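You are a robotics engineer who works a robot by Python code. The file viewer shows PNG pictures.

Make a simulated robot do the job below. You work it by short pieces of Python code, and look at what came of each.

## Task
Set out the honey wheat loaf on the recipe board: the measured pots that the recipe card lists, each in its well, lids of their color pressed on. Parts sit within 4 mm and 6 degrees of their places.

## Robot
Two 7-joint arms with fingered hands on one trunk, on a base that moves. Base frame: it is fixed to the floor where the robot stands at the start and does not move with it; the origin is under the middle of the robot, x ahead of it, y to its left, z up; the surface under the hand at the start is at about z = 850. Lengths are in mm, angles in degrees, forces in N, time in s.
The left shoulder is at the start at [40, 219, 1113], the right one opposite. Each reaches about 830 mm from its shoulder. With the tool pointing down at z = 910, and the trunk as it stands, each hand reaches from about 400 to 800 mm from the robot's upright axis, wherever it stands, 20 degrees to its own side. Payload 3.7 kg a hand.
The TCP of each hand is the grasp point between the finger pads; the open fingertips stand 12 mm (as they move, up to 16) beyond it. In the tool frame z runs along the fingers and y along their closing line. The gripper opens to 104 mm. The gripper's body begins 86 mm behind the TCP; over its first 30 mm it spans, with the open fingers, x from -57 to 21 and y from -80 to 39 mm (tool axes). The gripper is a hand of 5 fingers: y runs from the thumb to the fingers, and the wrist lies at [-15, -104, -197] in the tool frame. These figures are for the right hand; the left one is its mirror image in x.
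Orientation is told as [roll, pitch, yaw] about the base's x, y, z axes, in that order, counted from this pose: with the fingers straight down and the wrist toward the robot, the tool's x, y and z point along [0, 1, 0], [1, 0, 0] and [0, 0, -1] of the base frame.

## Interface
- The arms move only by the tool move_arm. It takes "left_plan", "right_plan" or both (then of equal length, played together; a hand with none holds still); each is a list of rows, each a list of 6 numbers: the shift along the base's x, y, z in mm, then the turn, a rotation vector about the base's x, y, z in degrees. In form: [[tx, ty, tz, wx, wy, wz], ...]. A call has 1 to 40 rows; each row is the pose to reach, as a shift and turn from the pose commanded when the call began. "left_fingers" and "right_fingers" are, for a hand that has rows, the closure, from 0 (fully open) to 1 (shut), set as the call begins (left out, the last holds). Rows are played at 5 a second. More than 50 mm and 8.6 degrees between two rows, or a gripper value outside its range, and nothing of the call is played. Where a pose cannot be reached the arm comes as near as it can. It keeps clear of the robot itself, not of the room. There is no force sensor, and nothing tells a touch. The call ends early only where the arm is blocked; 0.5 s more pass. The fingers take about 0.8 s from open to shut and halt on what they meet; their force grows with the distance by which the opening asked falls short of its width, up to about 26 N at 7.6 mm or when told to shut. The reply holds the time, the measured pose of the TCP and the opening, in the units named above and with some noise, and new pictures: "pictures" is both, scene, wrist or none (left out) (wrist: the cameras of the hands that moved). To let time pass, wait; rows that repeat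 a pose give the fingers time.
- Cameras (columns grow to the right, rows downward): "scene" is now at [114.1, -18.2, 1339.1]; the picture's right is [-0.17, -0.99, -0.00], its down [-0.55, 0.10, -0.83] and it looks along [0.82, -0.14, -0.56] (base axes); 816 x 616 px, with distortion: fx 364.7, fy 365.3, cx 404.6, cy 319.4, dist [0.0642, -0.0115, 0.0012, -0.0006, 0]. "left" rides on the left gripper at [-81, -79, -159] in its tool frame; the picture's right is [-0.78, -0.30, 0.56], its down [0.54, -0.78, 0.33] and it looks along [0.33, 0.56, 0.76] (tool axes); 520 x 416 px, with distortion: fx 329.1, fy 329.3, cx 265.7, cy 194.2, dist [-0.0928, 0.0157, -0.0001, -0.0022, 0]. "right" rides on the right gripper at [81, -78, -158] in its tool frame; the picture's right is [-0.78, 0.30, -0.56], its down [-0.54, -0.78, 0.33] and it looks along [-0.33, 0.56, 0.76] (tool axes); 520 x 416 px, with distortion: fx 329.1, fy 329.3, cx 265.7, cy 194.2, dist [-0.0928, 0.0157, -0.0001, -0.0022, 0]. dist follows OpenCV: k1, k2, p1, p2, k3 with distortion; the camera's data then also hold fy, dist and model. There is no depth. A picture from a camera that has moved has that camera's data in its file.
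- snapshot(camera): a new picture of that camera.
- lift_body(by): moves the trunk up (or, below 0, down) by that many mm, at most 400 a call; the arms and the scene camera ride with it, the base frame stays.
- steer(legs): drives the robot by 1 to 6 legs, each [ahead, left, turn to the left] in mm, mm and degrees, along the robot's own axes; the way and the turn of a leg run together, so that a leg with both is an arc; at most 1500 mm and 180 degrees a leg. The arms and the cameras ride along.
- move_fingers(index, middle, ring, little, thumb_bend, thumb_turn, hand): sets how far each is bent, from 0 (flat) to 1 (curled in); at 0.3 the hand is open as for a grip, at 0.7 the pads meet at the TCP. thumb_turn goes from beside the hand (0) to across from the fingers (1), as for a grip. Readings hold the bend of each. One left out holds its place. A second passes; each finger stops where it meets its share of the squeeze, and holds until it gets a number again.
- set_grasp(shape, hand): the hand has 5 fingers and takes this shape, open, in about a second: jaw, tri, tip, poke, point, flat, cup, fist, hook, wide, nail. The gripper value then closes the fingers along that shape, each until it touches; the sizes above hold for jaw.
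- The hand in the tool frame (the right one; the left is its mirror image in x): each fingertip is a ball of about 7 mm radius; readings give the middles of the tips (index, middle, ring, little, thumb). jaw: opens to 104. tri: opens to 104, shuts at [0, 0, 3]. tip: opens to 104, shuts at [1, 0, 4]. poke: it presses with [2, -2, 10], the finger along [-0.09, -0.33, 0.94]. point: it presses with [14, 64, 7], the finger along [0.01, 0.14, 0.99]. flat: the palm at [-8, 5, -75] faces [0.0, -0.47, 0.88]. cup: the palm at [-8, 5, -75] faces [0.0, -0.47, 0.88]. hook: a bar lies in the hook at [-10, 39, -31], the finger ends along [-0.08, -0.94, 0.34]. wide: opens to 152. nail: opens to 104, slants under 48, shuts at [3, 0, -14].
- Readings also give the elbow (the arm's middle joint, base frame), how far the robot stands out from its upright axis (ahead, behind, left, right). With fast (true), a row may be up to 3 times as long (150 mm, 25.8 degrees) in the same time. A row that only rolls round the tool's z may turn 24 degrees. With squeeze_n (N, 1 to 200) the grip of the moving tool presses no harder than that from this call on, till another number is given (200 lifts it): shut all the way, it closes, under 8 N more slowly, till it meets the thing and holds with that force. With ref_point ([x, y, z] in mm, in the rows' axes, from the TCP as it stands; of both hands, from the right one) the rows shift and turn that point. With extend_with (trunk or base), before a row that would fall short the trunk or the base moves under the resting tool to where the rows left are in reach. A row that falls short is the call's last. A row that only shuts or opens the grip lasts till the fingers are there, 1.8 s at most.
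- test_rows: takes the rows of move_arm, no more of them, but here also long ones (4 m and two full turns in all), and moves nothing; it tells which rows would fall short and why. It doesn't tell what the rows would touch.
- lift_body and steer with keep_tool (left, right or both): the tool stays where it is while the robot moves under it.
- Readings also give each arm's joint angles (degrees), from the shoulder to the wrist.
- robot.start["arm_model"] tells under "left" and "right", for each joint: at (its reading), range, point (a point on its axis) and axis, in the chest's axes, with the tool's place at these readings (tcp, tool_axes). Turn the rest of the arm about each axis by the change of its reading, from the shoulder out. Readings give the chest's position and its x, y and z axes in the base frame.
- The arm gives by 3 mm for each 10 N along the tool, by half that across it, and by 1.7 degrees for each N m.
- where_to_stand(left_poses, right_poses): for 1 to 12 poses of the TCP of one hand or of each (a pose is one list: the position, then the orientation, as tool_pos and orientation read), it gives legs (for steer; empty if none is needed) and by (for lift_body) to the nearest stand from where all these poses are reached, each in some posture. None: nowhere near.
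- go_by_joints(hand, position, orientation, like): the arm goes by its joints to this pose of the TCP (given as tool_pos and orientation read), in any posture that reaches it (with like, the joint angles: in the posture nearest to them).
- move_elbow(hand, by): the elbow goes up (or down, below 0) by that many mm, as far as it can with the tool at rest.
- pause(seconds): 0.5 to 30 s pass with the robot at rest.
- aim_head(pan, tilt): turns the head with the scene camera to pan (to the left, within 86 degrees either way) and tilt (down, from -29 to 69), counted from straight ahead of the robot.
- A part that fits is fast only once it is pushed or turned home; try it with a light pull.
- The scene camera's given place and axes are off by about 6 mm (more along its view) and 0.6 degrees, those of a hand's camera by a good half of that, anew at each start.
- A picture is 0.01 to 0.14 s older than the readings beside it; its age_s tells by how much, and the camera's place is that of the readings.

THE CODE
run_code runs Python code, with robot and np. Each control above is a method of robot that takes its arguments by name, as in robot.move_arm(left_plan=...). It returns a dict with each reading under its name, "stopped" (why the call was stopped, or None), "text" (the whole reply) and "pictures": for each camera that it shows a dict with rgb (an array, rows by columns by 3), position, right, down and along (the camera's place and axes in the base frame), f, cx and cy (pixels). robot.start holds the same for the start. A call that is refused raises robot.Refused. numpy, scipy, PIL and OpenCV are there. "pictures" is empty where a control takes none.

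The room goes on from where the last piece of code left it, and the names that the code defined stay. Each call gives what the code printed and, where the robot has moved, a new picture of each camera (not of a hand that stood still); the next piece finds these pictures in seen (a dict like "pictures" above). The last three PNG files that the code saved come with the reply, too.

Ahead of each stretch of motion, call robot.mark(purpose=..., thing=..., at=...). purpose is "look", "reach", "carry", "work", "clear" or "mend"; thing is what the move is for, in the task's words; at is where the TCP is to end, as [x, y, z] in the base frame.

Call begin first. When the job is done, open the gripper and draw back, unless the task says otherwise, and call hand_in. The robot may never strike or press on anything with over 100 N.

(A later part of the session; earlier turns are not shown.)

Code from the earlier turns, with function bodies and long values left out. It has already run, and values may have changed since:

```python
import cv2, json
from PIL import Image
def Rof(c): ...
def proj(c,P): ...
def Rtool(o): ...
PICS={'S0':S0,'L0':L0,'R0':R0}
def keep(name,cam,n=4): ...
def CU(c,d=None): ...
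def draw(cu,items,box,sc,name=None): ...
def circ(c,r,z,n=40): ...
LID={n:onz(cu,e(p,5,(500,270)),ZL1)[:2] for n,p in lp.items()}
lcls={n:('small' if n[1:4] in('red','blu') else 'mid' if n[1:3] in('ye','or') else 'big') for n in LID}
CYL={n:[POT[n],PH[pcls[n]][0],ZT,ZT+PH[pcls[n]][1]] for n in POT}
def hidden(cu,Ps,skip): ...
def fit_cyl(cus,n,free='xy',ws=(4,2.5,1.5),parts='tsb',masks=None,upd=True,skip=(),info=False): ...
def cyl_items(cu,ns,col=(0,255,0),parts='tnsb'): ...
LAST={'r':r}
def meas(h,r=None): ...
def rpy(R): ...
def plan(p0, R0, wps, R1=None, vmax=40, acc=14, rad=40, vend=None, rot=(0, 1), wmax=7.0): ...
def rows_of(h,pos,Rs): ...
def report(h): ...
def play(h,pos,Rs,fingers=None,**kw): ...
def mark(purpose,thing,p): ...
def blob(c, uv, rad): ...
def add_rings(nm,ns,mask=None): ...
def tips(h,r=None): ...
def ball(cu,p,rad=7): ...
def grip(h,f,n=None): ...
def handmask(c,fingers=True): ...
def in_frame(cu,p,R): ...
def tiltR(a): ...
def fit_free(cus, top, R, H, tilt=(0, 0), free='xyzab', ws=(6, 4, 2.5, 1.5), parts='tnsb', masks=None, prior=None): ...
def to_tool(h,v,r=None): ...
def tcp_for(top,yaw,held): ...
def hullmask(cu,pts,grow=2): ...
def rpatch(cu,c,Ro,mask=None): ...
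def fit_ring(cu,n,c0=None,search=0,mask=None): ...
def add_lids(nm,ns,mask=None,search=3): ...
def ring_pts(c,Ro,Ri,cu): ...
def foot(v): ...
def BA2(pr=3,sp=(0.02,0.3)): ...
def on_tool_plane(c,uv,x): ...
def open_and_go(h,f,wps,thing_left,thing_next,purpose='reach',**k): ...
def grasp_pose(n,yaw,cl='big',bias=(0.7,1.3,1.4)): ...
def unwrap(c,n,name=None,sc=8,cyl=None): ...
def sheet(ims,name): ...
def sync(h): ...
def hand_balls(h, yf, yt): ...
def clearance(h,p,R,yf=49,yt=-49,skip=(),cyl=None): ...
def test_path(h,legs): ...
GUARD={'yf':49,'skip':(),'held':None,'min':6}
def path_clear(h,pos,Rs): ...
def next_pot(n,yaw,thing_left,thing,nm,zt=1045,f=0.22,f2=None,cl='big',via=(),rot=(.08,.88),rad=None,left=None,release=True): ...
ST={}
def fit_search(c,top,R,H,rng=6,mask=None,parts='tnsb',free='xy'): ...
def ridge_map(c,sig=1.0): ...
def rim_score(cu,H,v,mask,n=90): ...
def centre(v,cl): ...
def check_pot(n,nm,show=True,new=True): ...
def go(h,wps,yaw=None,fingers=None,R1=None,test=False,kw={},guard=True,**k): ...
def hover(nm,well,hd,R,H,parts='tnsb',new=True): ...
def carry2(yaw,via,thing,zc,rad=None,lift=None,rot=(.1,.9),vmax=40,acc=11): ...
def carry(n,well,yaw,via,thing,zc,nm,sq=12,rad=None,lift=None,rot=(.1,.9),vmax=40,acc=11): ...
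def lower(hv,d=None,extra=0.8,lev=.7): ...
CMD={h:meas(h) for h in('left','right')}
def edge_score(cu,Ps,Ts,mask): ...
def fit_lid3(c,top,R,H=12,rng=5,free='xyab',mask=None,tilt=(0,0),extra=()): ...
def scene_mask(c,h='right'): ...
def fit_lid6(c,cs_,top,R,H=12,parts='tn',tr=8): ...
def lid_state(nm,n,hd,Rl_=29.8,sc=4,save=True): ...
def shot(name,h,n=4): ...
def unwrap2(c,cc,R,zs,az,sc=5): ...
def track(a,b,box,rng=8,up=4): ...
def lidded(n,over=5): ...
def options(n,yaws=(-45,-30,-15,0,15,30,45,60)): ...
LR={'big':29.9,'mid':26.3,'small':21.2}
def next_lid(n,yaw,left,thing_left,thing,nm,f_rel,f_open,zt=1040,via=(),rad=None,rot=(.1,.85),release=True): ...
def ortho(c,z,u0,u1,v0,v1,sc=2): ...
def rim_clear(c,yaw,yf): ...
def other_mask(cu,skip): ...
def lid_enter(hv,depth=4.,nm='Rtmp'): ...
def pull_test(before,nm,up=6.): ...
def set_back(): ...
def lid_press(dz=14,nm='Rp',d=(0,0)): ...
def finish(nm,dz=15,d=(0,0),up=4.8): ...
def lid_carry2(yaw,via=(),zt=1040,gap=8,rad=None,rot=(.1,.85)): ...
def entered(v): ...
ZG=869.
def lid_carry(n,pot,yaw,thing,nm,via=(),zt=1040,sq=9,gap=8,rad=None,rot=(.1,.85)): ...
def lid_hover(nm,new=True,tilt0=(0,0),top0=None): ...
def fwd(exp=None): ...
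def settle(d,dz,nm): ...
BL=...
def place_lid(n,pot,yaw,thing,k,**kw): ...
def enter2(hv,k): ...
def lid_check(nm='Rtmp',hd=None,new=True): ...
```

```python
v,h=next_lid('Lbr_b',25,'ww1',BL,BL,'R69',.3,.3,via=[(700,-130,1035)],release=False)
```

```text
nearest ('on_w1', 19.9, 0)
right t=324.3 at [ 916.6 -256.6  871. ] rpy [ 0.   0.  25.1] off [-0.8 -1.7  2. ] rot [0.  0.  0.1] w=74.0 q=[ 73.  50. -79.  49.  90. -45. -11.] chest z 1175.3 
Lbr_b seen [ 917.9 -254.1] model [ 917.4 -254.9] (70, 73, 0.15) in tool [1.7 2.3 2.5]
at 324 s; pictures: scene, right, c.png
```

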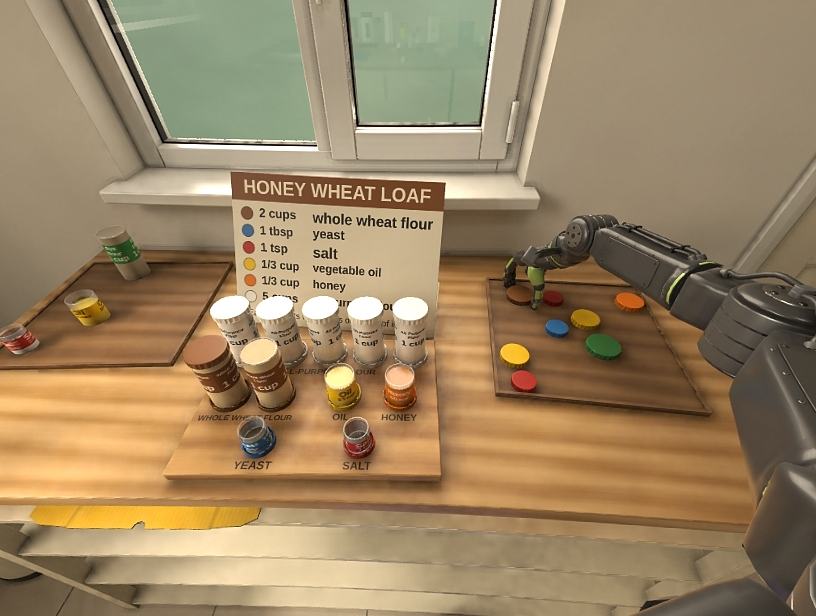

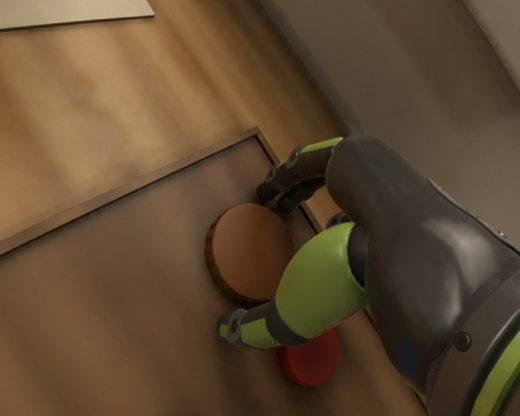

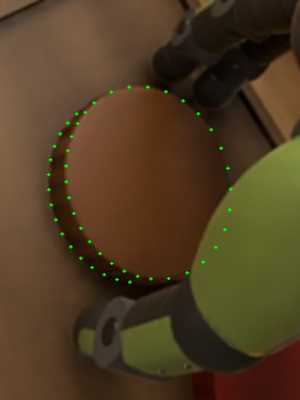

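```python
cc,Rp,z0,z1=CYL['ww2']
for y in (15,25,30,35,40,45):
    print(y,clearance('right',np.r_[cc,z1+6],Rtool([0,0,y]),44,-45,('ww2',))[:2])
hv=lid_carry('Lbr_b','ww2',32,BL,'R70',via=[(700,-130,1035)],gap=7); ST['hv']=hv; print(meas('right')[0]-CMD['right'][0])
```

```text
15 [('on_w2', 9.1), ('w2', 12.8)]
25 [('on_w2', 11.0), ('w2', 14.6)]
30 [('on_w2', 12.9), ('w2', 16.3)]
35 [('on_w2', 15.2), ('on_ww1', 16.6)]
40 [('on_ww1', 12.8), ('ww1', 15.6)]
45 [('on_ww1', 9.0), ('ww1', 11.9)]
right t=325.6 at [ 916.5 -256.4  871.1] rpy [ 0.   0.  25.1] off [-0.8 -1.5  2.1] rot [0.  0.  0.1] w=56.5 q=[ 73.  50. -79.  49.  90. -45. -11.] chest z 1175.3 
tips [[8.8, 33.1, 4.5], [-8.3, 33.7, 4.2], [-0.5, -39.3, 3.1]]
gripped [ 916.1 -255.6  867.9   -0.3   -0.3] (59, 61, 0.1) [0.9 0.  3.2]
nearest ('load/on_ww1', np.float64(14.8), 24)
right t=331.6 at [ 624.5  213.3 1005.7] rpy [-0.1 -0.1 32.1] off [-1.  -1.2  0.8] rot [-0.  -0.1  0.1] w=52.0 q=[ 92.   7. -87.  89.  56. -80.  71.] chest z 1178.8 
lid hand [ 626.   216.4 1002.7   -1.    -1.9] (56, 63, 0.19) scene [ 624.9  215.7 1002.7   -1.6   -1.9] (50, 69, 0.21) in tool [1.8 2.9 3. ] w 52.0
  pot [624.4 214. ] (29, 33, 0.16) d [-2.  -2.2]
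  pot [623.9 213. ] (54, 74, 0.29) d [-1.4 -2.3]
correction [-1.8 -2.2] gap 6.3 dz -0.1 tilt [-1.3 -1.9]
[-1.  -1.2  0.8]
at 332 s; pictures: scene, right, a.png
```

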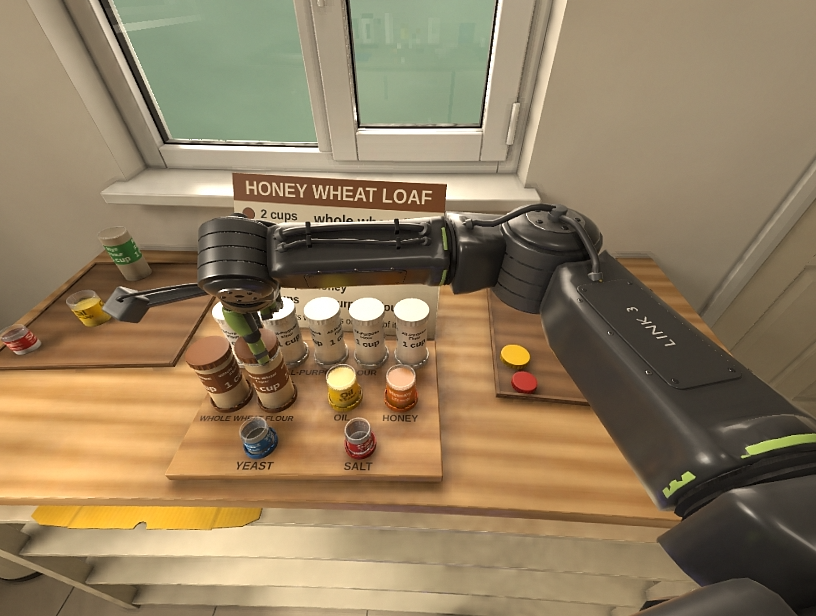

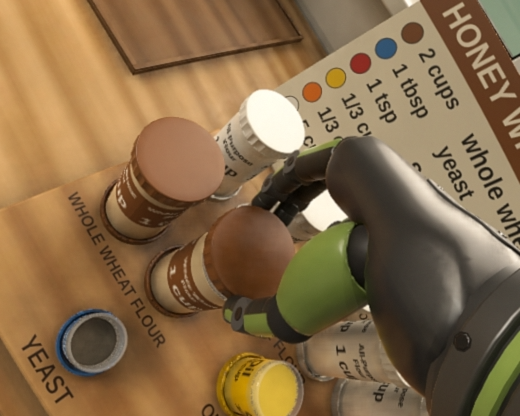

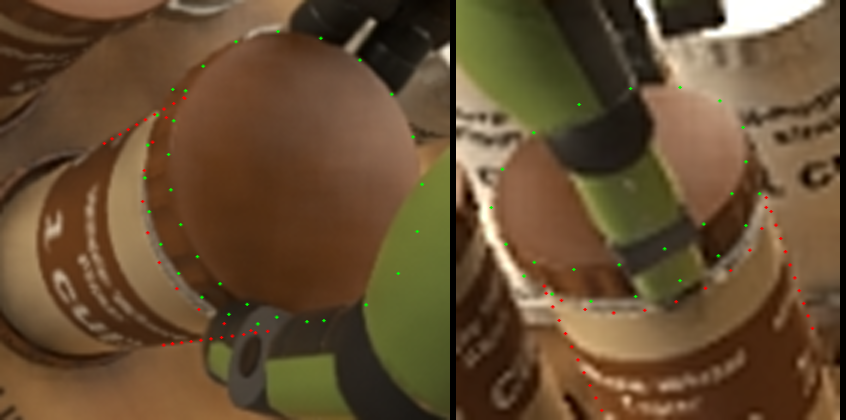

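```python
def enter3(hv,nm,depth=5.5,g1=2.2,k=.7):
    p0,Rc=CMD['right']; pm0=meas('right')[0]; d=np.r_[hv['d'],0]; Rl=np.eye(3)
    if np.hypot(*hv['tilt'])>2.2:
        Rl=tiltR(-.7*hv['tilt']); f=foot(hv['v']); d=d+(f+Rl@(pm0-f))-pm0
    Rn=Rl@Rc; dz=max(hv['gap']-g1,1.); mark('work',ST['thing'],p0+d-[0,0,hv['gap']+8])
    play('right',[p0+d*.7-[0,0,dz*.4],p0+d-[0,0,dz]],[Rn]*2)
    pm=meas('right')[0]; res=pm0+d-pm; gap=hv['gap']-(pm0[2]+d[2]-pm[2]); print('residual',res[:2],'gap',round(gap,1))
    e=np.r_[k*res[:2],0]; p1=CMD['right'][0]; tot=gap+depth
    play('right',[p1+e-[0,0,z] for z in (min(1,gap*.4),tot*.45,tot*.75,tot)],[Rn]*4); print('moved',meas('right')[0]-pm0,'wanted',d)
    v=lid_check(nm); return v
v=enter3(hv,'R70e')
```

```text
right t=332.4 at [ 623.8  211.  1002.1] rpy [ 1.6  0.9 32.1] off [-0.2 -1.1  1.3] rot [-0.   0.3  0.1] w=52.0 q=[ 91.   8. -87.  89.  57. -79.  71.] chest z 1178.8 
residual [-0.8 -0.1] gap 2.7
right t=333.5 at [623.2 210.9 996.6] rpy [ 1.6  0.8 32. ] off [-0.3 -1.1  3.9] rot [ 0.   0.2 -0. ] w=52.1 q=[ 90.   8. -87.  90.  56. -78.  71.] chest z 1178.8 
moved [-1.3 -2.4 -9.1] wanted [-1.5 -2.5 -0. ]
lid [623.  211.6 993.6   4.3  -0.4] (57, 59, 0.14) over rim 9.2 by scene 8.1 (48, 64, 0.34) foot-pot [-1.1 -0.6] w 52.1 off [-0.3 -1.1  3.9]
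at 333 s; pictures: scene, right, b.png
```

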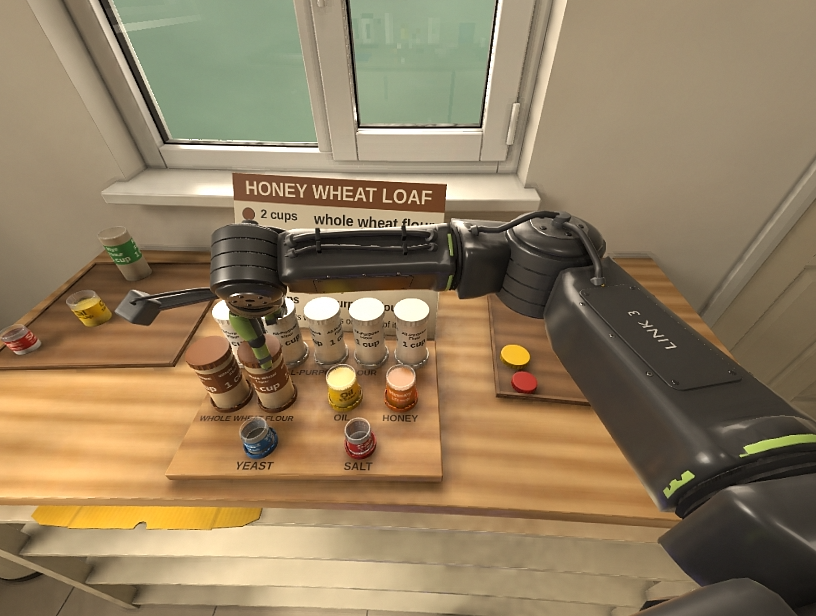

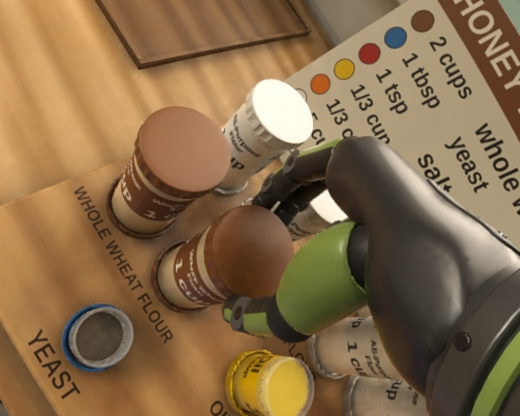

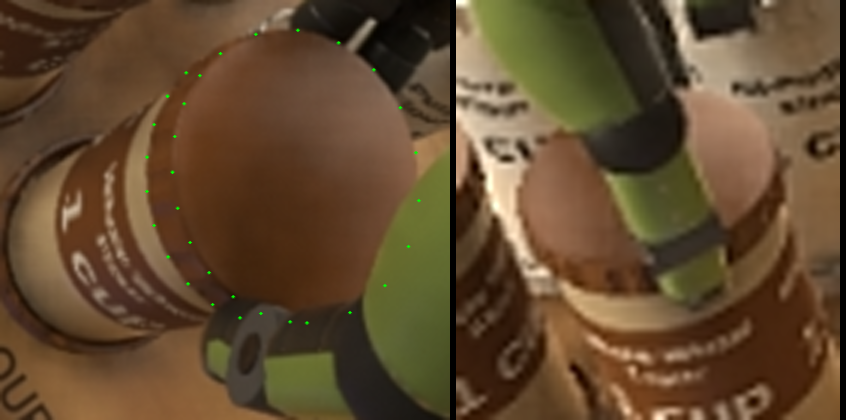

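```python
p0,Rc=CMD['right']; d=np.array([.7,1.7,0]); pm0=meas('right')[0]; mark('mend',BL,p0+d-[0,0,2])
play('right',[p0+d*.6+[0,0,2],p0+d+[0,0,1.5],p0+d-[0,0,1],p0+d-[0,0,2.5]],[Rc]*4); print('moved',meas('right')[0]-pm0)
v=lid_check('R70f')
```

```text
right t=334.7 at [623.7 211.5 992.1] rpy [ 1.4  0.8 32.1] off [-0.6 -2.2  1.9] rot [-0.1  0.1  0.1] w=52.1 q=[ 90.   8. -87.  89.  56. -78.  71.] chest z 1178.8 
moved [ 0.4  0.6 -4.5]
lid [622.9 212.8 989.1   1.2  -1.4] (53, 54, 0.18) over rim 4.7 by scene 4.8 (63, 68, 0.14) foot-pot [-1. -0.] w 52.1 off [-0.6 -2.2  1.9]
at 335 s; pictures: scene, right, b.png
```

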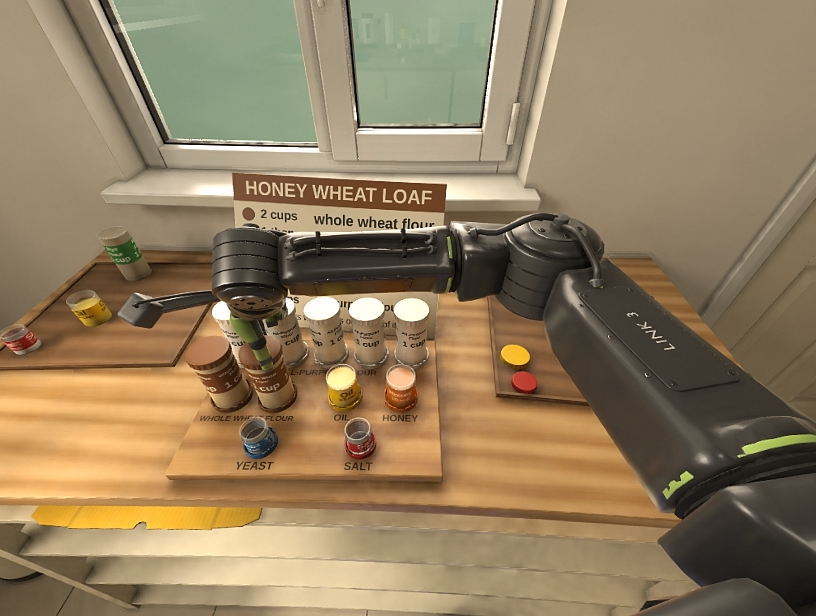

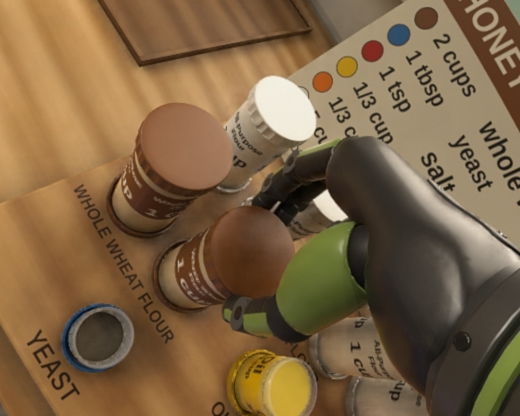

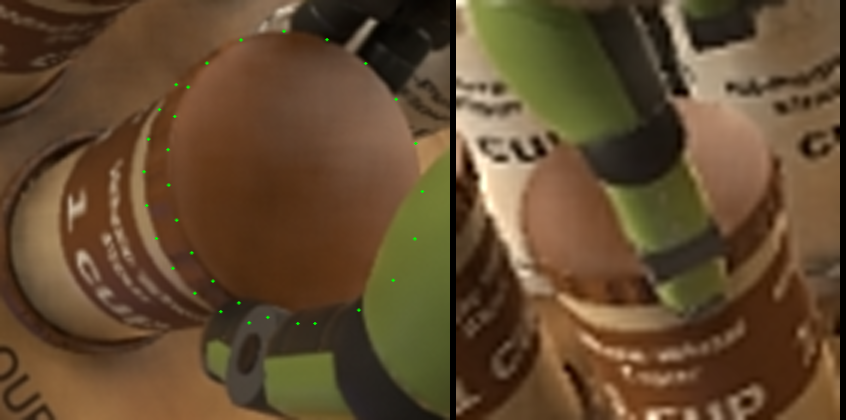

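```python
ok=finish('R71',dz=13,up=4.3)
for n in ('Lyel_b','Lyel_f','Lor','Lred_b','Lred_f','Lblue'): options(n,(-45,-30,-15,0,15,30,45,60,75,90))
```

```text
right t=336.1 at [624.7 210.9 989.1] rpy [ 1.7  0.4 32.1] off [ 0.4 -2.8 11.9] rot [ 0.3 -0.1  0.1] w=47.7 q=[ 89.   8. -87.  89.  55. -78.  71.] chest z 1179.6 
sank 3.0 of 13
lid [622.5 213.3 988.1  -0.5  -0.3] (53, 58, 0.14) over rim 3.7 by scene 5.3 (56, 67, 0.25) foot-pot [-1.6  0.1] w 47.7 off [ 0.4 -2.8 11.9]
right t=337.3 at [622.9 210.6 994. ] rpy [ 1.5  0.8 32.1] off [-1.3 -3.1  0.6] rot [-0.   0.1  0.1] w=47.2 q=[ 90.   8. -87.  90.  56. -79.  71.] chest z 1178.6 
hand rose 4.9 label rose [('s', 1.0, 0.94), ('hand', 0.4, 0.83)]
UNSURE
Lyel_b [(-45, 7.9, 83.6), (-30, 12.5, 79.8), (-15, 4.8, 78.7), (0, 0.1, 79.2), (15, 0.6, 78.9), (30, 6.0, 81.4), (45, 11.9, 86.5), (60, 13.8, 93.9), (75, 9.5, 91.0), (90, 2.3, 90.4)]
Lyel_f [(-45, 18.2, -0.2), (-30, 7.9, 8.5), (-15, -1.1, 18.4), (0, -6.4, 14.2), (15, -4.8, 4.5), (30, 2.5, -3.8), (45, 12.2, -10.0), (60, 22.6, -13.8), (75, 32.8, -14.9), (90, 40.2, -14.4)]
Lor [(-45, 49.7, -7.7), (-30, 56.2, -0.3), (-15, 65.3, 8.8), (0, 75.8, 13.6), (15, 86.6, 12.1), (30, 86.3, 2.9), (45, 75.1, -4.9), (60, 64.0, -10.6), (75, 54.3, -13.9), (90, 47.4, -14.5)]
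Lred_b [(-45, 42.6, 22.6), (-30, 36.3, 19.5), (-15, 32.3, 18.9), (0, 23.7, 19.4), (15, 17.1, 18.9), (30, 13.7, 20.8), (45, 14.3, 25.0), (60, 18.7, 31.3), (75, 26.0, 39.1), (90, 34.8, 48.0)]
Lred_f [(-45, 4.1, -10.2), (-30, -3.4, -15.2), (-15, -7.7, -18.1), (0, -6.7, -18.7), (15, -7.8, -16.9), (30, -6.5, -12.9), (45, -0.7, -6.9), (60, 8.1, -0.2), (75, 17.4, -0.9), (90, 26.6, -0.3)]
Lblue [(-45, -0.3, 95.6), (-30, 4.5, 103.1), (-15, 12.8, 111.7), (0, 22.6, 106.9), (15, 27.2, 98.5), (30, 19.7, 91.5), (45, 14.8, 86.2), (60, 13.6, 83.2), (75, 14.9, 82.6), (90, 7.6, 83.1)]
at 337 s; pictures: scene, right, b.png, c.png
```

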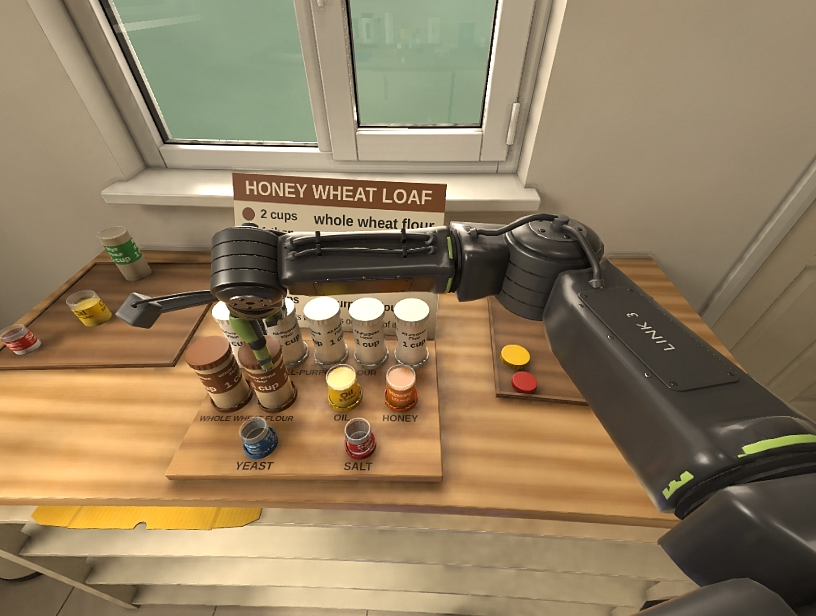

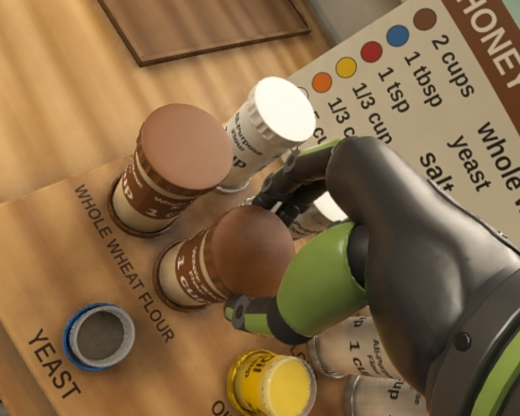

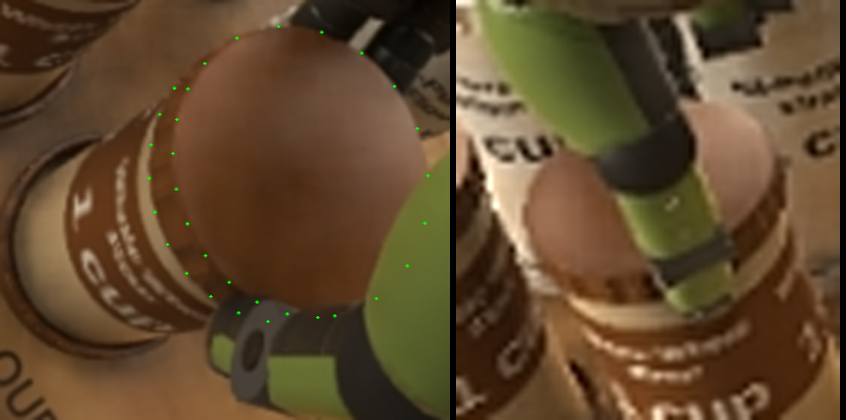

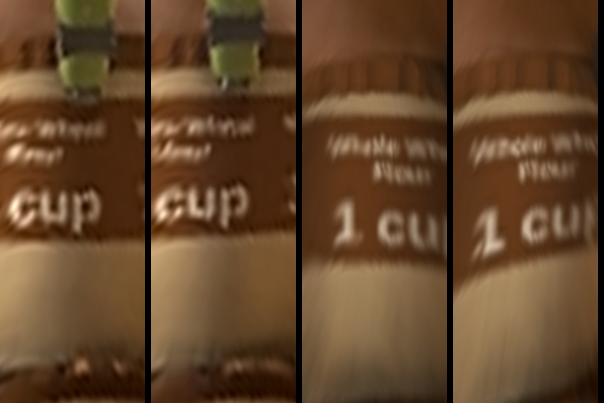

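```python
zr=ST['zrest']
def pull_more(before,nm,up=3):
    zr=ST['zrest']; p0,Rc=CMD['right']; pm=meas('right')[0]; pot=ST['pot']; cc,Rp,z0,z1=CYL[pot]
    mark('work',ST['thing'],p0+[0,0,up]); play('right',[p0+[0,0,up*.6],p0+[0,0,up]],[Rc]*2)
    shot(nm,'right'); keep(nm+'s','scene',4); print('hand rose',meas('right')[0][2]-pm[2]); return label_rise(before,nm)
def label_rise(before,nm):
    pot=ST['pot']; cc,Rp,z0,z1=CYL[pot]; out=[]; ims=[]
    for k in('s',''):
        a,b=PICS[before+k],PICS[nm+k]; cu=CU(a); d=cu['position'][:2]-cc; az=np.degrees(np.arctan2(d[1],d[0])); az=(az-55,az+45)
        A,B=[unwrap2(x,cc,Rp,(z0-8,z1+14),az,5) for x in(a,b)]; ims+=[A,B]
        f=lambda im:cv2.cvtColor(im,cv2.COLOR_RGB2GRAY).astype(np.float32)
        H=z1-z0; r0,r1=(int(5*(14+.19*H)),int(5*(14+.58*H))) if H>100 else (int(5*(14+15)),int(5*(14+H-14)))
        rr=cv2.matchTemplate(f(B)[r0-40:r1+20],f(A)[r0:r1,20:-60 if k else -20],cv2.TM_CCOEFF_NORMED); y,x=np.unravel_index(rr.argmax(),rr.shape); out.append((k or 'hand',float(40-y)/5,round(float(rr.max()),2)))
    print('label rose',out); sheet([cv2.resize(i,None,fx=.8,fy=.8) for i in ims],'c.png'); return out
out=pull_more('R71','R71v',3)
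```

```text
right t=337.9 at [622.7 213.  996.5] rpy [ 1.5  0.8 32.1] off [-1.5 -0.7  0.1] rot [-0.   0.1  0.1] w=47.2 q=[ 90.   8. -86.  89.  56. -79.  71.] chest z 1178.7 
hand rose 2.5
label rose [('s', 4.2, 0.85), ('hand', 4.4, 0.94)]
at 338 s; pictures: scene, c.png
```

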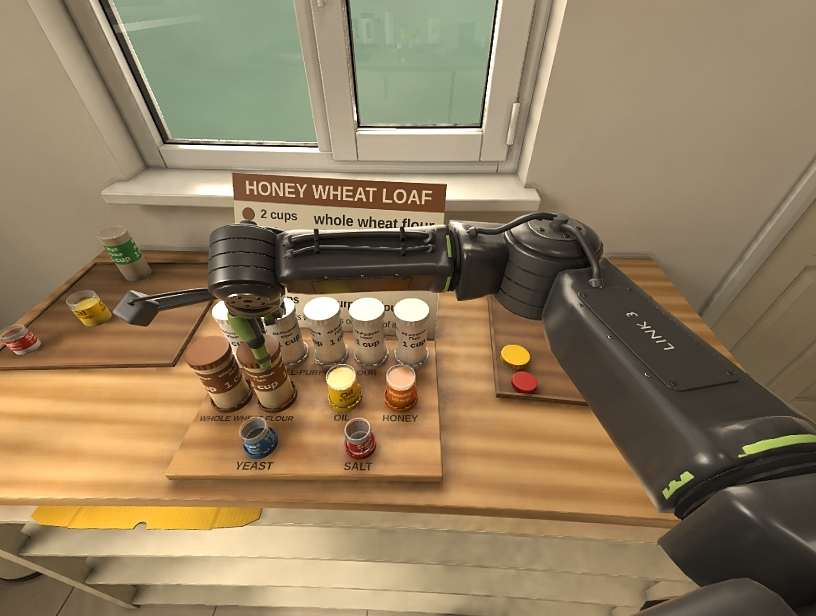

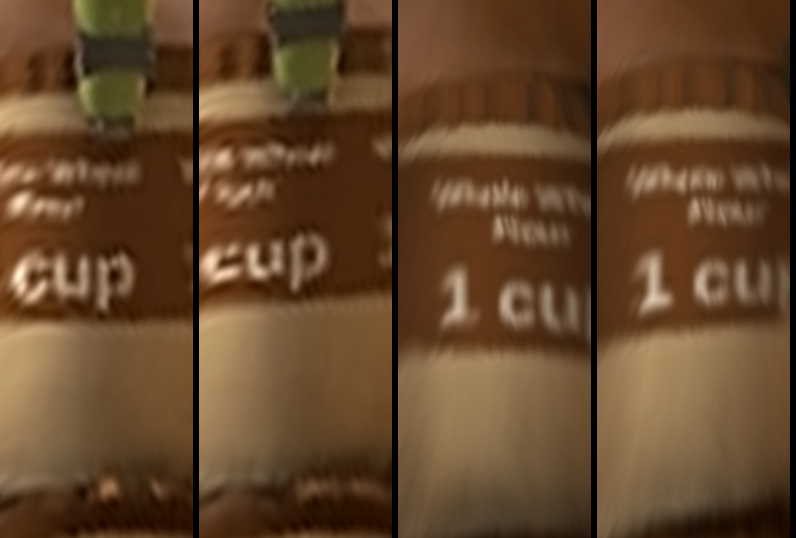

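```python
for n,ys in (('Lyel_b',(40,45,50,55)),('Lor',(0,5,10,15)),('Lred_b',(0,15,45,60,75)),('Lblue',(15,30,45,60,75))):
    for y in ys:
        tg=np.r_[LID[n],ZG]; print(n,y,robot.test_rows(right_plan=rows_of('right',np.array([[700,-130,1035],tg]),[Rtool([0,0,y])]*2))['text'][:60].replace('\n',' '))
for pot,Rl in (('oil',26.3),('honey',26.3),('salt',21.2),('yeast',21.2)):
    cc,Rp,z0,z1=CYL[pot]; yf=Rl+7+6.5
    print(pot,[(y,)+tuple(clearance('right',np.r_[cc,z1+5],Rtool([0,0,y]),yf,-yf,(pot,))[0]) for y in (0,10,20,30,45,60,75,90,105,120)])
```

```text
Lyel_b 40 every row is in reach right fingertips at the last pose, as 
Lyel_b 45 every row is in reach right fingertips at the last pose, as 
Lyel_b 50 every row is in reach right fingertips at the last pose, as 
Lyel_b 55 every row is in reach right fingertips at the last pose, as 
Lor 0 every row is in reach right fingertips at the last pose, as 
Lor 5 every row is in reach right fingertips at the last pose, as 
Lor 10 every row is in reach right fingertips at the last pose, as 
Lor 15 every row is in reach right fingertips at the last pose, as 
Lred_b 0 every row is in reach right fingertips at the last pose, as 
Lred_b 15 every row is in reach right fingertips at the last pose, as 
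Lred_b 45 every row is in reach right fingertips at the last pose, as 
Lred_b 60 right hand would fall short: row 2 (row 2: the arm is stretc
Lred_b 75 right hand would fall short: row 2 (row 2: the arm is stretc
Lblue 15 every row is in reach right fingertips at the last pose, as 
Lblue 30 every row is in reach right fingertips at the last pose, as 
Lblue 45 every row is in reach right fingertips at the last pose, as 
Lblue 60 every row is in reach right fingertips at the last pose, as 
Lblue 75 every row is in reach right fingertips at the last pose, as 
oil [(0, 'on_w4', 13.8), (10, 'on_w3', 15.3), (20, 'on_w3', 15.7), (30, 'on_w4', 13.9), (45, 'on_w4', 11.2), (60, 'on_w4', 14.7), (75, 'on_w3', 16.2), (90, 'on_w3', 13.6), (105, 'on_w3', 17.2), (120, 'on_w3', 24.8)]
honey [(0, 'on_w5', 9.0), (10, 'on_w5', 9.9), (20, 'on_w5', 13.4), (30, 'on_w5', 16.1), (45, 'on_w5', 9.0), (60, 'on_w5', 7.8), (75, 'on_w5', 12.9), (90, 'on_w5', 19.8), (105, 'oil', 20.9), (120, 'oil', 24.1)]
salt [(0, 'oil', 19.3), (10, 'oil', 17.8), (20, 'oil', 18.6), (30, 'oil', 18.2), (45, 'oil', 18.8), (60, 'oil', 24.3), (75, 'oil', 33.2), (90, 'oil', 35.7), (105, 'oil', 37.5), (120, 'honey', 38.5)]
yeast [(0, 'ww2', 3.4), (10, 'ww2', 1.7), (20, 'ww2', 2.9), (30, 'ww2', 6.9), (45, 'ww2', 3.7), (60, 'ww2', -1.4), (75, 'ww2', 0.7), (90, 'ww2', 9.1), (105, 'ww2', 13.1), (120, 'ww2', 15.5)]
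at 338 s; pictures: scene
```

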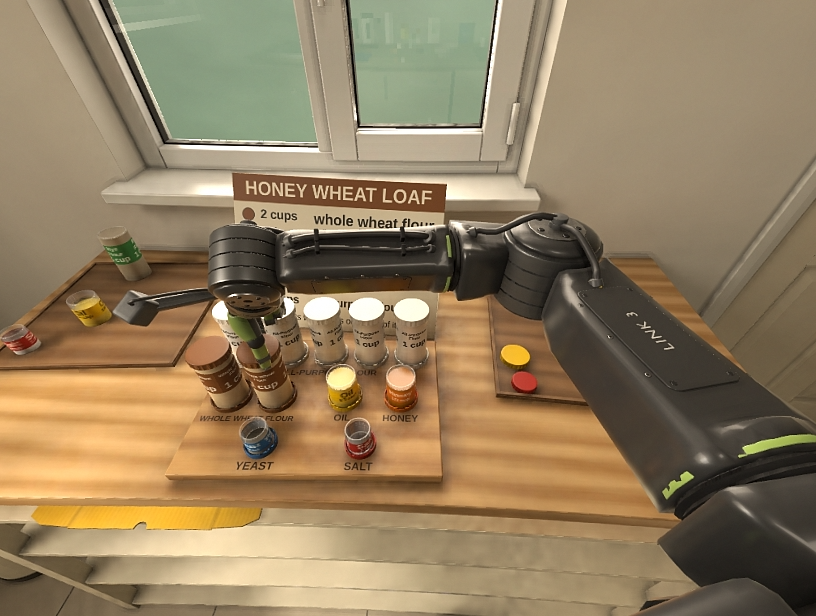

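```python
ST['zrest']=991.5
set_back()
YL='yellow lid'
v,h=next_lid('Lyel_b',48,'ww2',BL,YL,'R72',.33,.35,via=[(700,-130,1035)])
```

```text
right t=338.8 at [623.2 211.4 990.6] rpy [ 1.5  0.9 32. ] off [-1.  -2.3  0.1] rot [-0.1  0.2 -0. ] w=47.2 q=[ 89.   8. -87.  89.  56. -79.  71.] chest z 1178.7 
right t=340.1 at [622.8 211.8 990.5] rpy [ 1.5  0.9 32. ] off [-1.4 -1.9  0. ] rot [-0.1  0.2 -0. ] w=68.9 q=[ 89.   8. -87.  89.  56. -79.  71.] chest z 1178.7 
tips [[9.6, 42.2, 4.3], [-9.3, 41.5, 3.8], [-0.1, -43.1, 3.2]]
nearest ('Lred_b', 10.5, 23)
right t=345.2 at [ 839.  -375.8  868.7] rpy [ 0.  -0.2 48.1] off [-0.6 -2.2 -0.3] rot [ 0.1 -0.1  0.1] w=68.8 q=[ 66.  66. -74.  50. 118. -56. -59.] chest z 1179.6 
Lyel_b seen [ 840.6 -372.2] model [ 839.6 -373.6] (80, 83, 0.14) in tool [1.2 3.8 0.2]
at 345 s; pictures: scene, right, c.png
```

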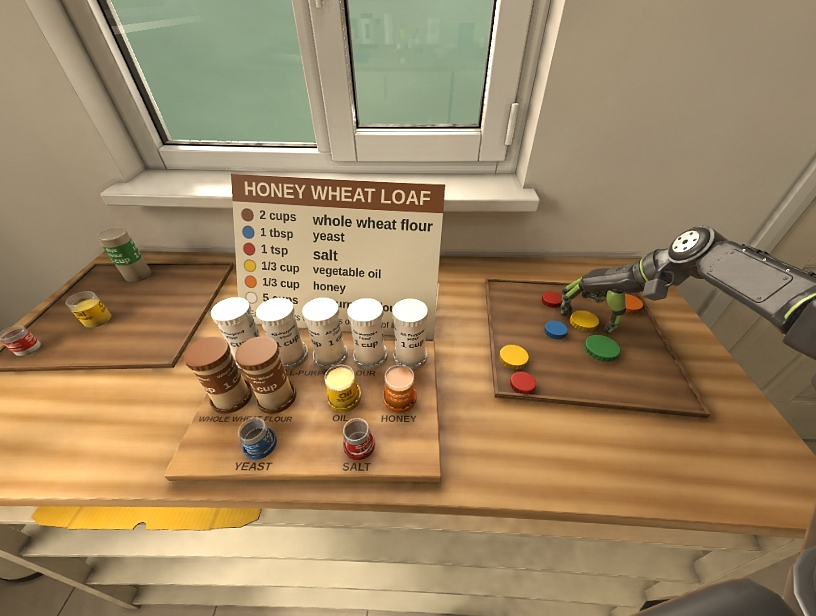

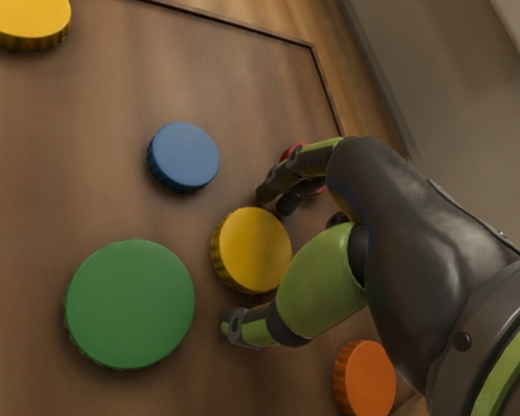

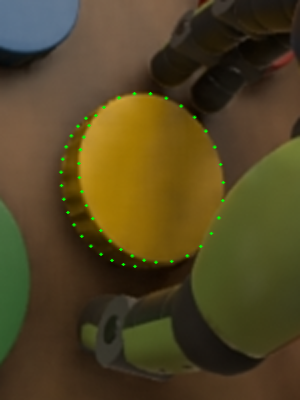

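```python
c=PICS['R72']; cu=CU(c); hm=handmask(c)
for n in ('Lgreen','Lblue','Lyel_b','Lor'):
    v,q,g=fit_lid3(c,[*LID[n],868.5],LR[lcls[n]],free='xy')
    v2,q2,g2=fit_free([cu],v[:3],LR[lcls[n]],12,free='xyz',masks=[hm],ws=(1.6,1.2),parts='tnb')
    print(n,v[:2]-LID[n],q,'z free',v2[:3]-[*LID[n],868.5],q2)
c=PICS['R69']; cu=CU(c); hm=handmask(c)
for n in ('Lbr_b','Lred_b'):
    v,q,g=fit_lid3(c,[*LID[n],868.5],LR[lcls[n]],free='xy')
    v2,q2,g2=fit_free([cu],v[:3],LR[lcls[n]],12,free='xyz',masks=[hm],ws=(1.6,1.2),parts='tnb')
    print(n,v[:2]-LID[n],q,'z free',v2[:3]-[*LID[n],868.5],q2)
```

```text
Lgreen [1.2 0.6] (58, 79, 0.16) z free [ 1.3  0.5 -1.3] (73, 84, 0.13)
Lblue [0.9 1.4] (79, 88, 0.18) z free [ 1.4  1.8 -1.1] (86, 89, 0.14)
Lyel_b [1.  1.4] (80, 83, 0.14) z free [ 1.2  1.4 -0.3] (80, 83, 0.12)
Lor [1.6 0.5] (60, 69, 0.2) z free [0.9 0.9 0.7] (62, 69, 0.17)
Lbr_b [0.5 0.9] (70, 73, 0.15) z free [ 1.2  0.8 -1.2] (72, 74, 0.11)
Lred_b [ 0.4 -0.3] (54, 54, 0.08) z free [-0.2  0.7  1.3] (53, 53, 0.06)
at 345 s; pictures: none, as the robot has not moved
```

```python
keep('S72','scene',8)
def vis(c,P,mg=25):
    cu=CU(c); q=proj(cu,np.array([P]))[0]; H,W=cu['rgb'].shape[:2]
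    if ((np.array(P)-cu['position'])@Rof(cu)[2])<50: return False
    return mg<q[0]<W-mg and mg<q[1]<H-mg and handmask(c)[int(q[1]),int(q[0])]
for pot in ('oil','honey','salt','yeast'):
    cc,Rp,z0,z1=CYL[pot]; names=[k for k,c in PICS.items() if c.get('cam')=='right' and 'read' in c and k[0]=='R' and k[1:3].isdigit() and int(k[1:3])>=45 and vis(c,[cc[0],cc[1],z1],30)]
    print(pot,names)
ims=[]
for nm,pot in (('R70','oil'),('R70','yeast'),('R70e','oil'),('R70e','yeast')):
    cc,Rp,z0,z1=CYL[pot]; cu=CU(PICS[nm]); q=proj(cu,[cc[0],cc[1],z1])[0].astype(int); y0=min(q[1]-50,416-100)
    ims.append(draw(cu,[(circ(cc,Rp,z1)[::2],(255,0,0))],(q[0]-55,y0,q[0]+45,y0+100),4))
sheet(ims,'a.png')
ims=[]; cu=CU(PICS['S72'])
for pot in ('oil','honey','salt','yeast'):
    cc,Rp,z0,z1=CYL[pot]; q=proj(cu,[cc[0],cc[1],z1])[0].astype(int)
    ims.append(draw(cu,[(circ(cc,Rp,z1)[::3],(255,0,0))],(q[0]-24,q[1]-20,q[0]+24,q[1]+38),8))
sheet(ims,'b.png')
```

```text
oil ['R46', 'R47', 'R48', 'R49', 'R50']
honey []
salt []
yeast ['R70', 'R70e', 'R70f', 'R71', 'R71u', 'R71v']
at 345 s; pictures: a.png, b.png
```

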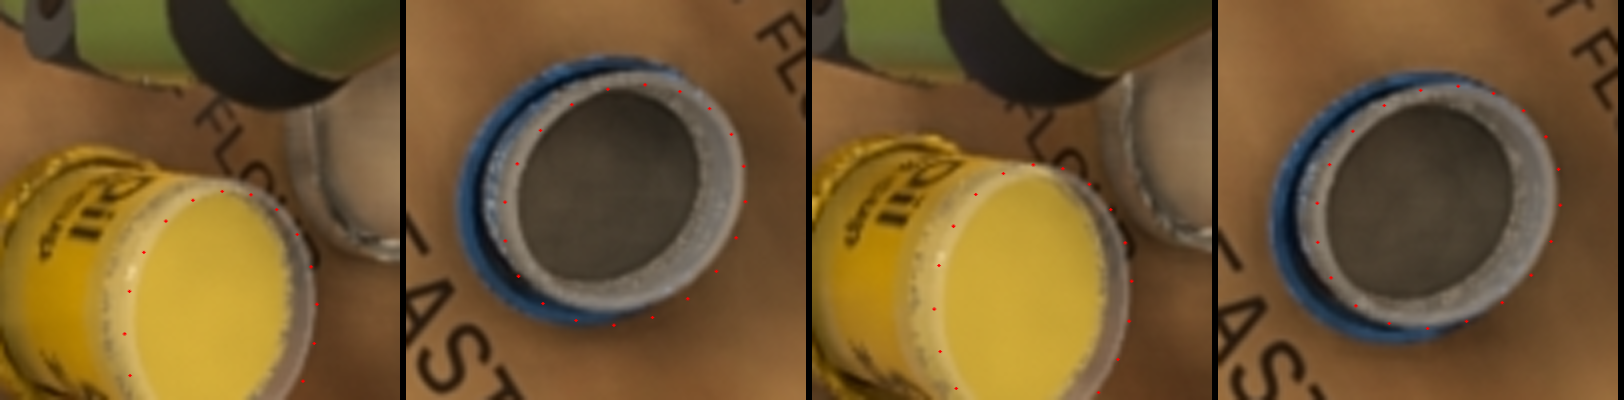

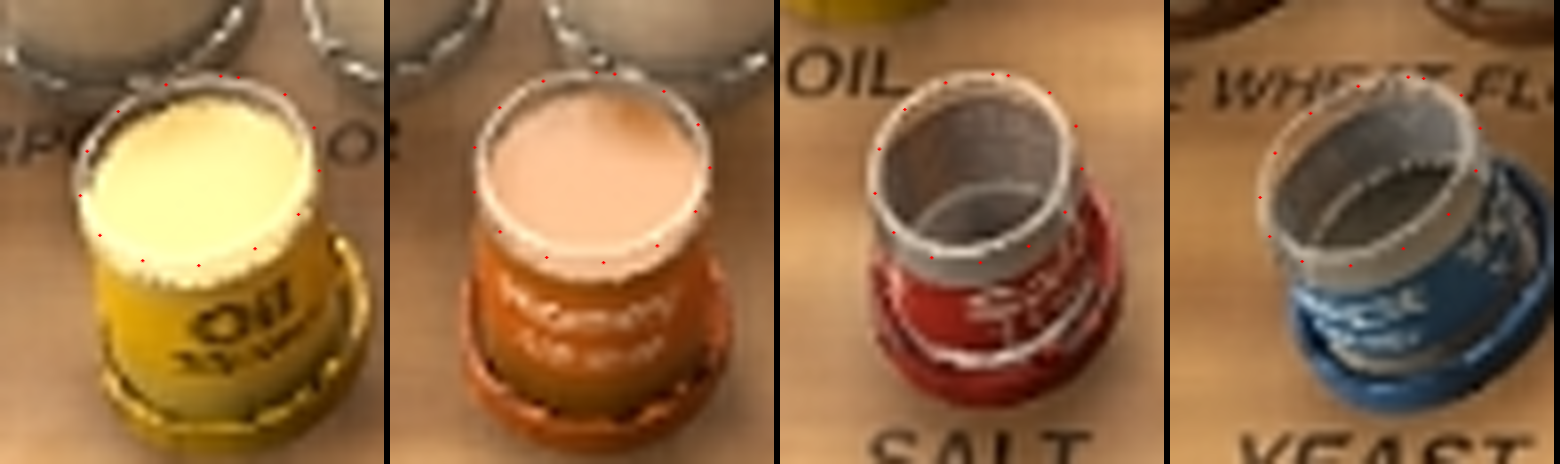

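```python
cu=CU(PICS['S72'])
def sim_mask(p,R,yf):
    B=hand_balls('right',yf,-yf); W=p+B[:,:3]@R.T; m=np.ones(cu['rgb'].shape[:2],np.uint8)
    for w,b in zip(W,B):
        if b[1]<0 or b[2]<-60: q=proj(cu,w)[0]; cv2.circle(m,(int(round(q[0])),int(round(q[1]))),int(b[3]*cu['f']/((w-cu['position'])@Rof(cu)[2])+1.5),0,-1)
    return m>0
rows=[]
for pot,Rl,ys in (('oil',26.3,(0,20,45,60,75)),('honey',26.3,(20,30,45,75,90)),('salt',21.2,(15,30,45,60,75)),('yeast',21.2,(30,90,105,120,130))):
    cc,Rp,z0,z1=CYL[pot]; q=proj(cu,[cc[0],cc[1],z1])[0].astype(int); ims=[]
    for y in ys:
        m=sim_mask(np.r_[cc,z1+22],Rtool([0,0,y]),Rl+6); im=(cu['rgb']*(.25+.75*m[...,None])).astype(np.uint8)
        im=cv2.resize(im[q[1]-40:q[1]+40,q[0]-40:q[0]+40],None,fx=2.5,fy=2.5); cv2.putText(im,str(y),(5,20),0,.7,(255,255,255),2); ims.append(im)
    rows.append(np.hstack(ims))
Image.fromarray(np.vstack(rows)).save('a.png')
```

```text
at 345 s; pictures: a.png
```

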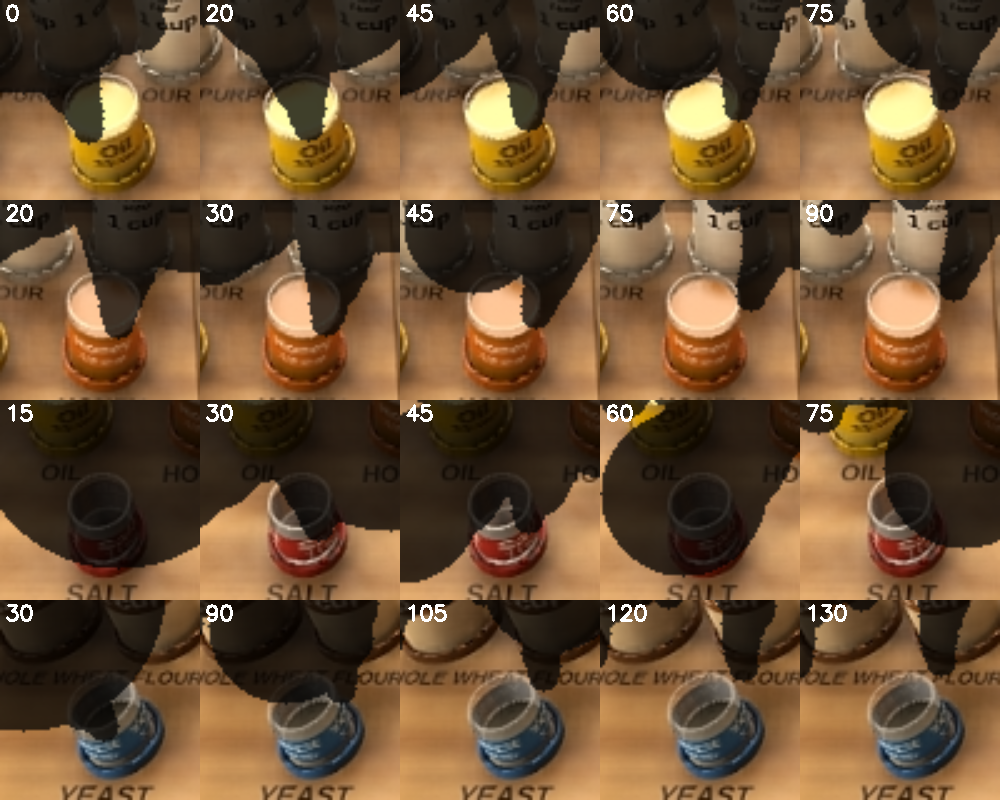

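```python
def lid_grip(n,pot,thing,nm,hz=3.,sq=9):
    Rl=LR[lcls[n]]; r=grip('right',1,sq)
    cg=shot(nm+'g','right',3); p,R=meas('right'); v,q,g=fit_lid3(cg,p+R@np.array([0,0,hz]),Rl,rng=4); hd=to_tool('right',v)[0]; print('gripped',v[:5],q,hd)
    CYL.pop(n); ST.update(hd=np.array([hd[0]*.7+.4,hd[1]*.7+.6,hz]),Rl=Rl,pot=pot,nm=nm,thing=thing)
    if abs(r['right_width']-(2*Rl-7))>5.5 or np.hypot(*v[3:5])>5: raise RuntimeError('odd grip')
def dry(n,pot,yaw,via,zt,rad=None,rot=(.1,.85),gap=8):
    Rl=LR[lcls[n]]; hd=np.array([1,1.5,2.]); cc,Rp,z0,z1=CYL[pot]; tg=tcp_for([cc[0],cc[1],z1+gap+12],yaw,hd); p0,R0=CMD['right']
    GUARD.update(yf=Rl+6,skip=(pot,n),held=(hd,Rl,12))
    pos,Rs=plan(p0+[0,0,4],R0,[[p0[0],p0[1],960]]+[list(x) for x in via]+[[tg[0],tg[1],zt],tg+[0,0,2]],Rtool([0,0,yaw]),rad=rad or [50]+[80]*len(via)+[28],rot=rot,vmax=42,acc=11)
    print(len(pos),path_clear('right',pos,Rs),robot.test_rows(right_plan=rows_of('right',pos,Rs))['text'][:70])
dry('Lyel_b','oil',22,[(635,-120,1000)],1005)
dry('Lyel_b','oil',22,[(620,-120,985)],985)
dry('Lyel_b','oil',22,[(640,-120,1020)],1020)
```

```text
22 ('on_w3', 18.4, 21) every row is in reach
right fingertips at the last pose, as now bent (
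21 ('on_w4', 16.9, 16) every row is in reach
right fingertips at the last pose, as now bent (
23 ('on_w3', 18.4, 22) every row is in reach
right fingertips at the last pose, as now bent (
at 345 s; pictures: scene
```

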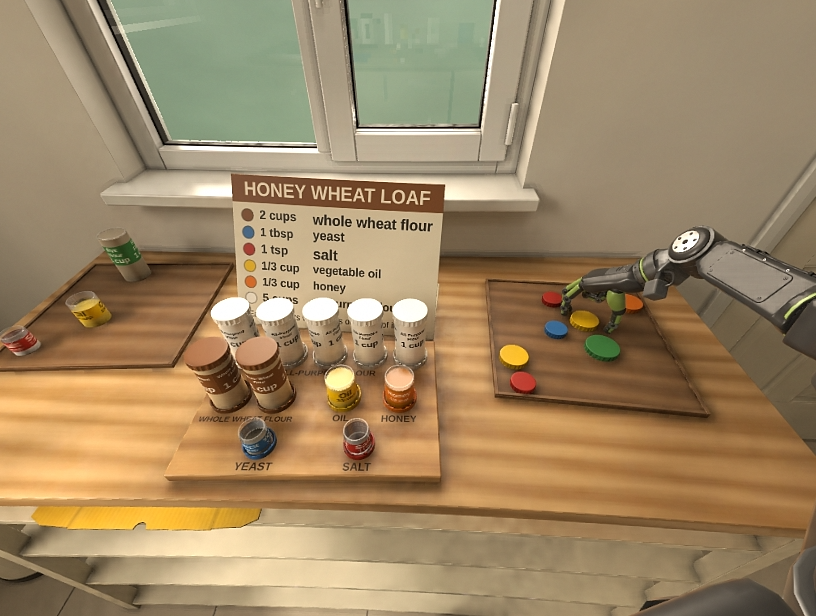

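```python
lid_grip('Lyel_b','oil',YL,'R73',hz=1.0)
hv=lid_carry2(22,[(635,-120,1012)],1012,gap=9); ST['hv']=hv; print(meas('right')[0]-CMD['right'][0])
```

```text
right t=346.1 at [ 838.6 -375.7  868.5] rpy [-0.  -0.2 48.2] off [-1.  -2.1 -0.5] rot [ 0.1 -0.1  0.2] w=51.2 q=[ 66.  66. -74.  50. 118. -56. -59.] chest z 1179.6 
tips [[8.9, 30.1, 4.1], [-8.6, 32.8, 3.7], [-0.6, -33.7, 3.2]]
gripped [ 839.9 -374.8  867.5   -0.6   -0.5] (57, 60, 0.08) [-0.3  1.5  1. ]
Traceback (most recent call last):
  File "code112", line 1, in <module>
    lid_grip('Lyel_b','oil',YL,'R73',hz=1.0)
    ~~~~~~~~^^^^^^^^^^^^^^^^^^^^^^^^^^^^^^^^
  File "code111", line 5, in lid_grip
    if abs(r['right_width']-(2*Rl-7))>5.5 or np.hypot(*v[3:5])>5: raise RuntimeError('odd grip')
                                                                  ^^^^^^^^^^^^^^^^^^^^^^^^^^^^^^
RuntimeError: odd grip
at 346 s; pictures: scene, right
```

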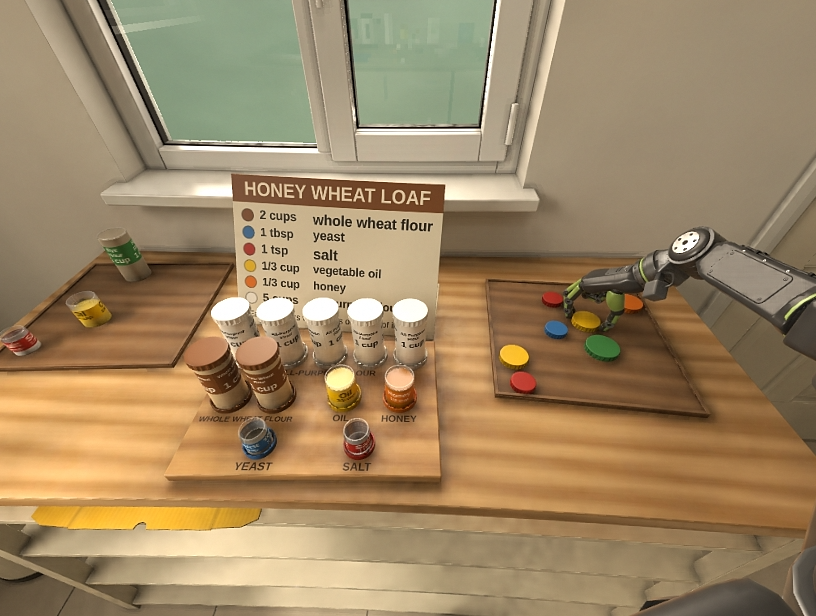

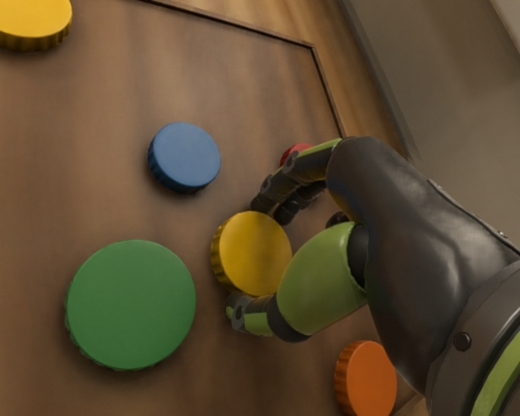

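```python
hv=lid_carry2(22,[(635,-120,1012)],1012,gap=9); ST['hv']=hv; print(meas('right')[0]-CMD['right'][0])
```

```text
nearest ('Lred_b', 16.3, 0)
right t=351.4 at [623.9  96.6 953. ] rpy [ 0.1 -0.2 22.3] off [-0.9 -2.8  2.5] rot [ 0.2 -0.1  0.3] w=45.0 q=[ 83.  25. -87. 111.  47. -87.  83.] chest z 1179.3 
lid hand [624.3  97.6 952.   -1.3   2.3] (48, 59, 0.19) scene [625.1  98.1 952.   -1.9   3.2] (44, 50, 0.15) in tool [0.8 0.7 1. ] w 45.0
  pot [623.3 100. ] (38, 53, 0.16) d [-0.5  2.7]
  pot [624.9  99.2] (55, 62, 0.11) d [0.5 1.5]
correction [0.4 2.2] gap 10.8 dz 0.8 tilt [-1.6  2.7]
[-0.9 -2.8  2.5]
at 351 s; pictures: scene, right, a.png
```

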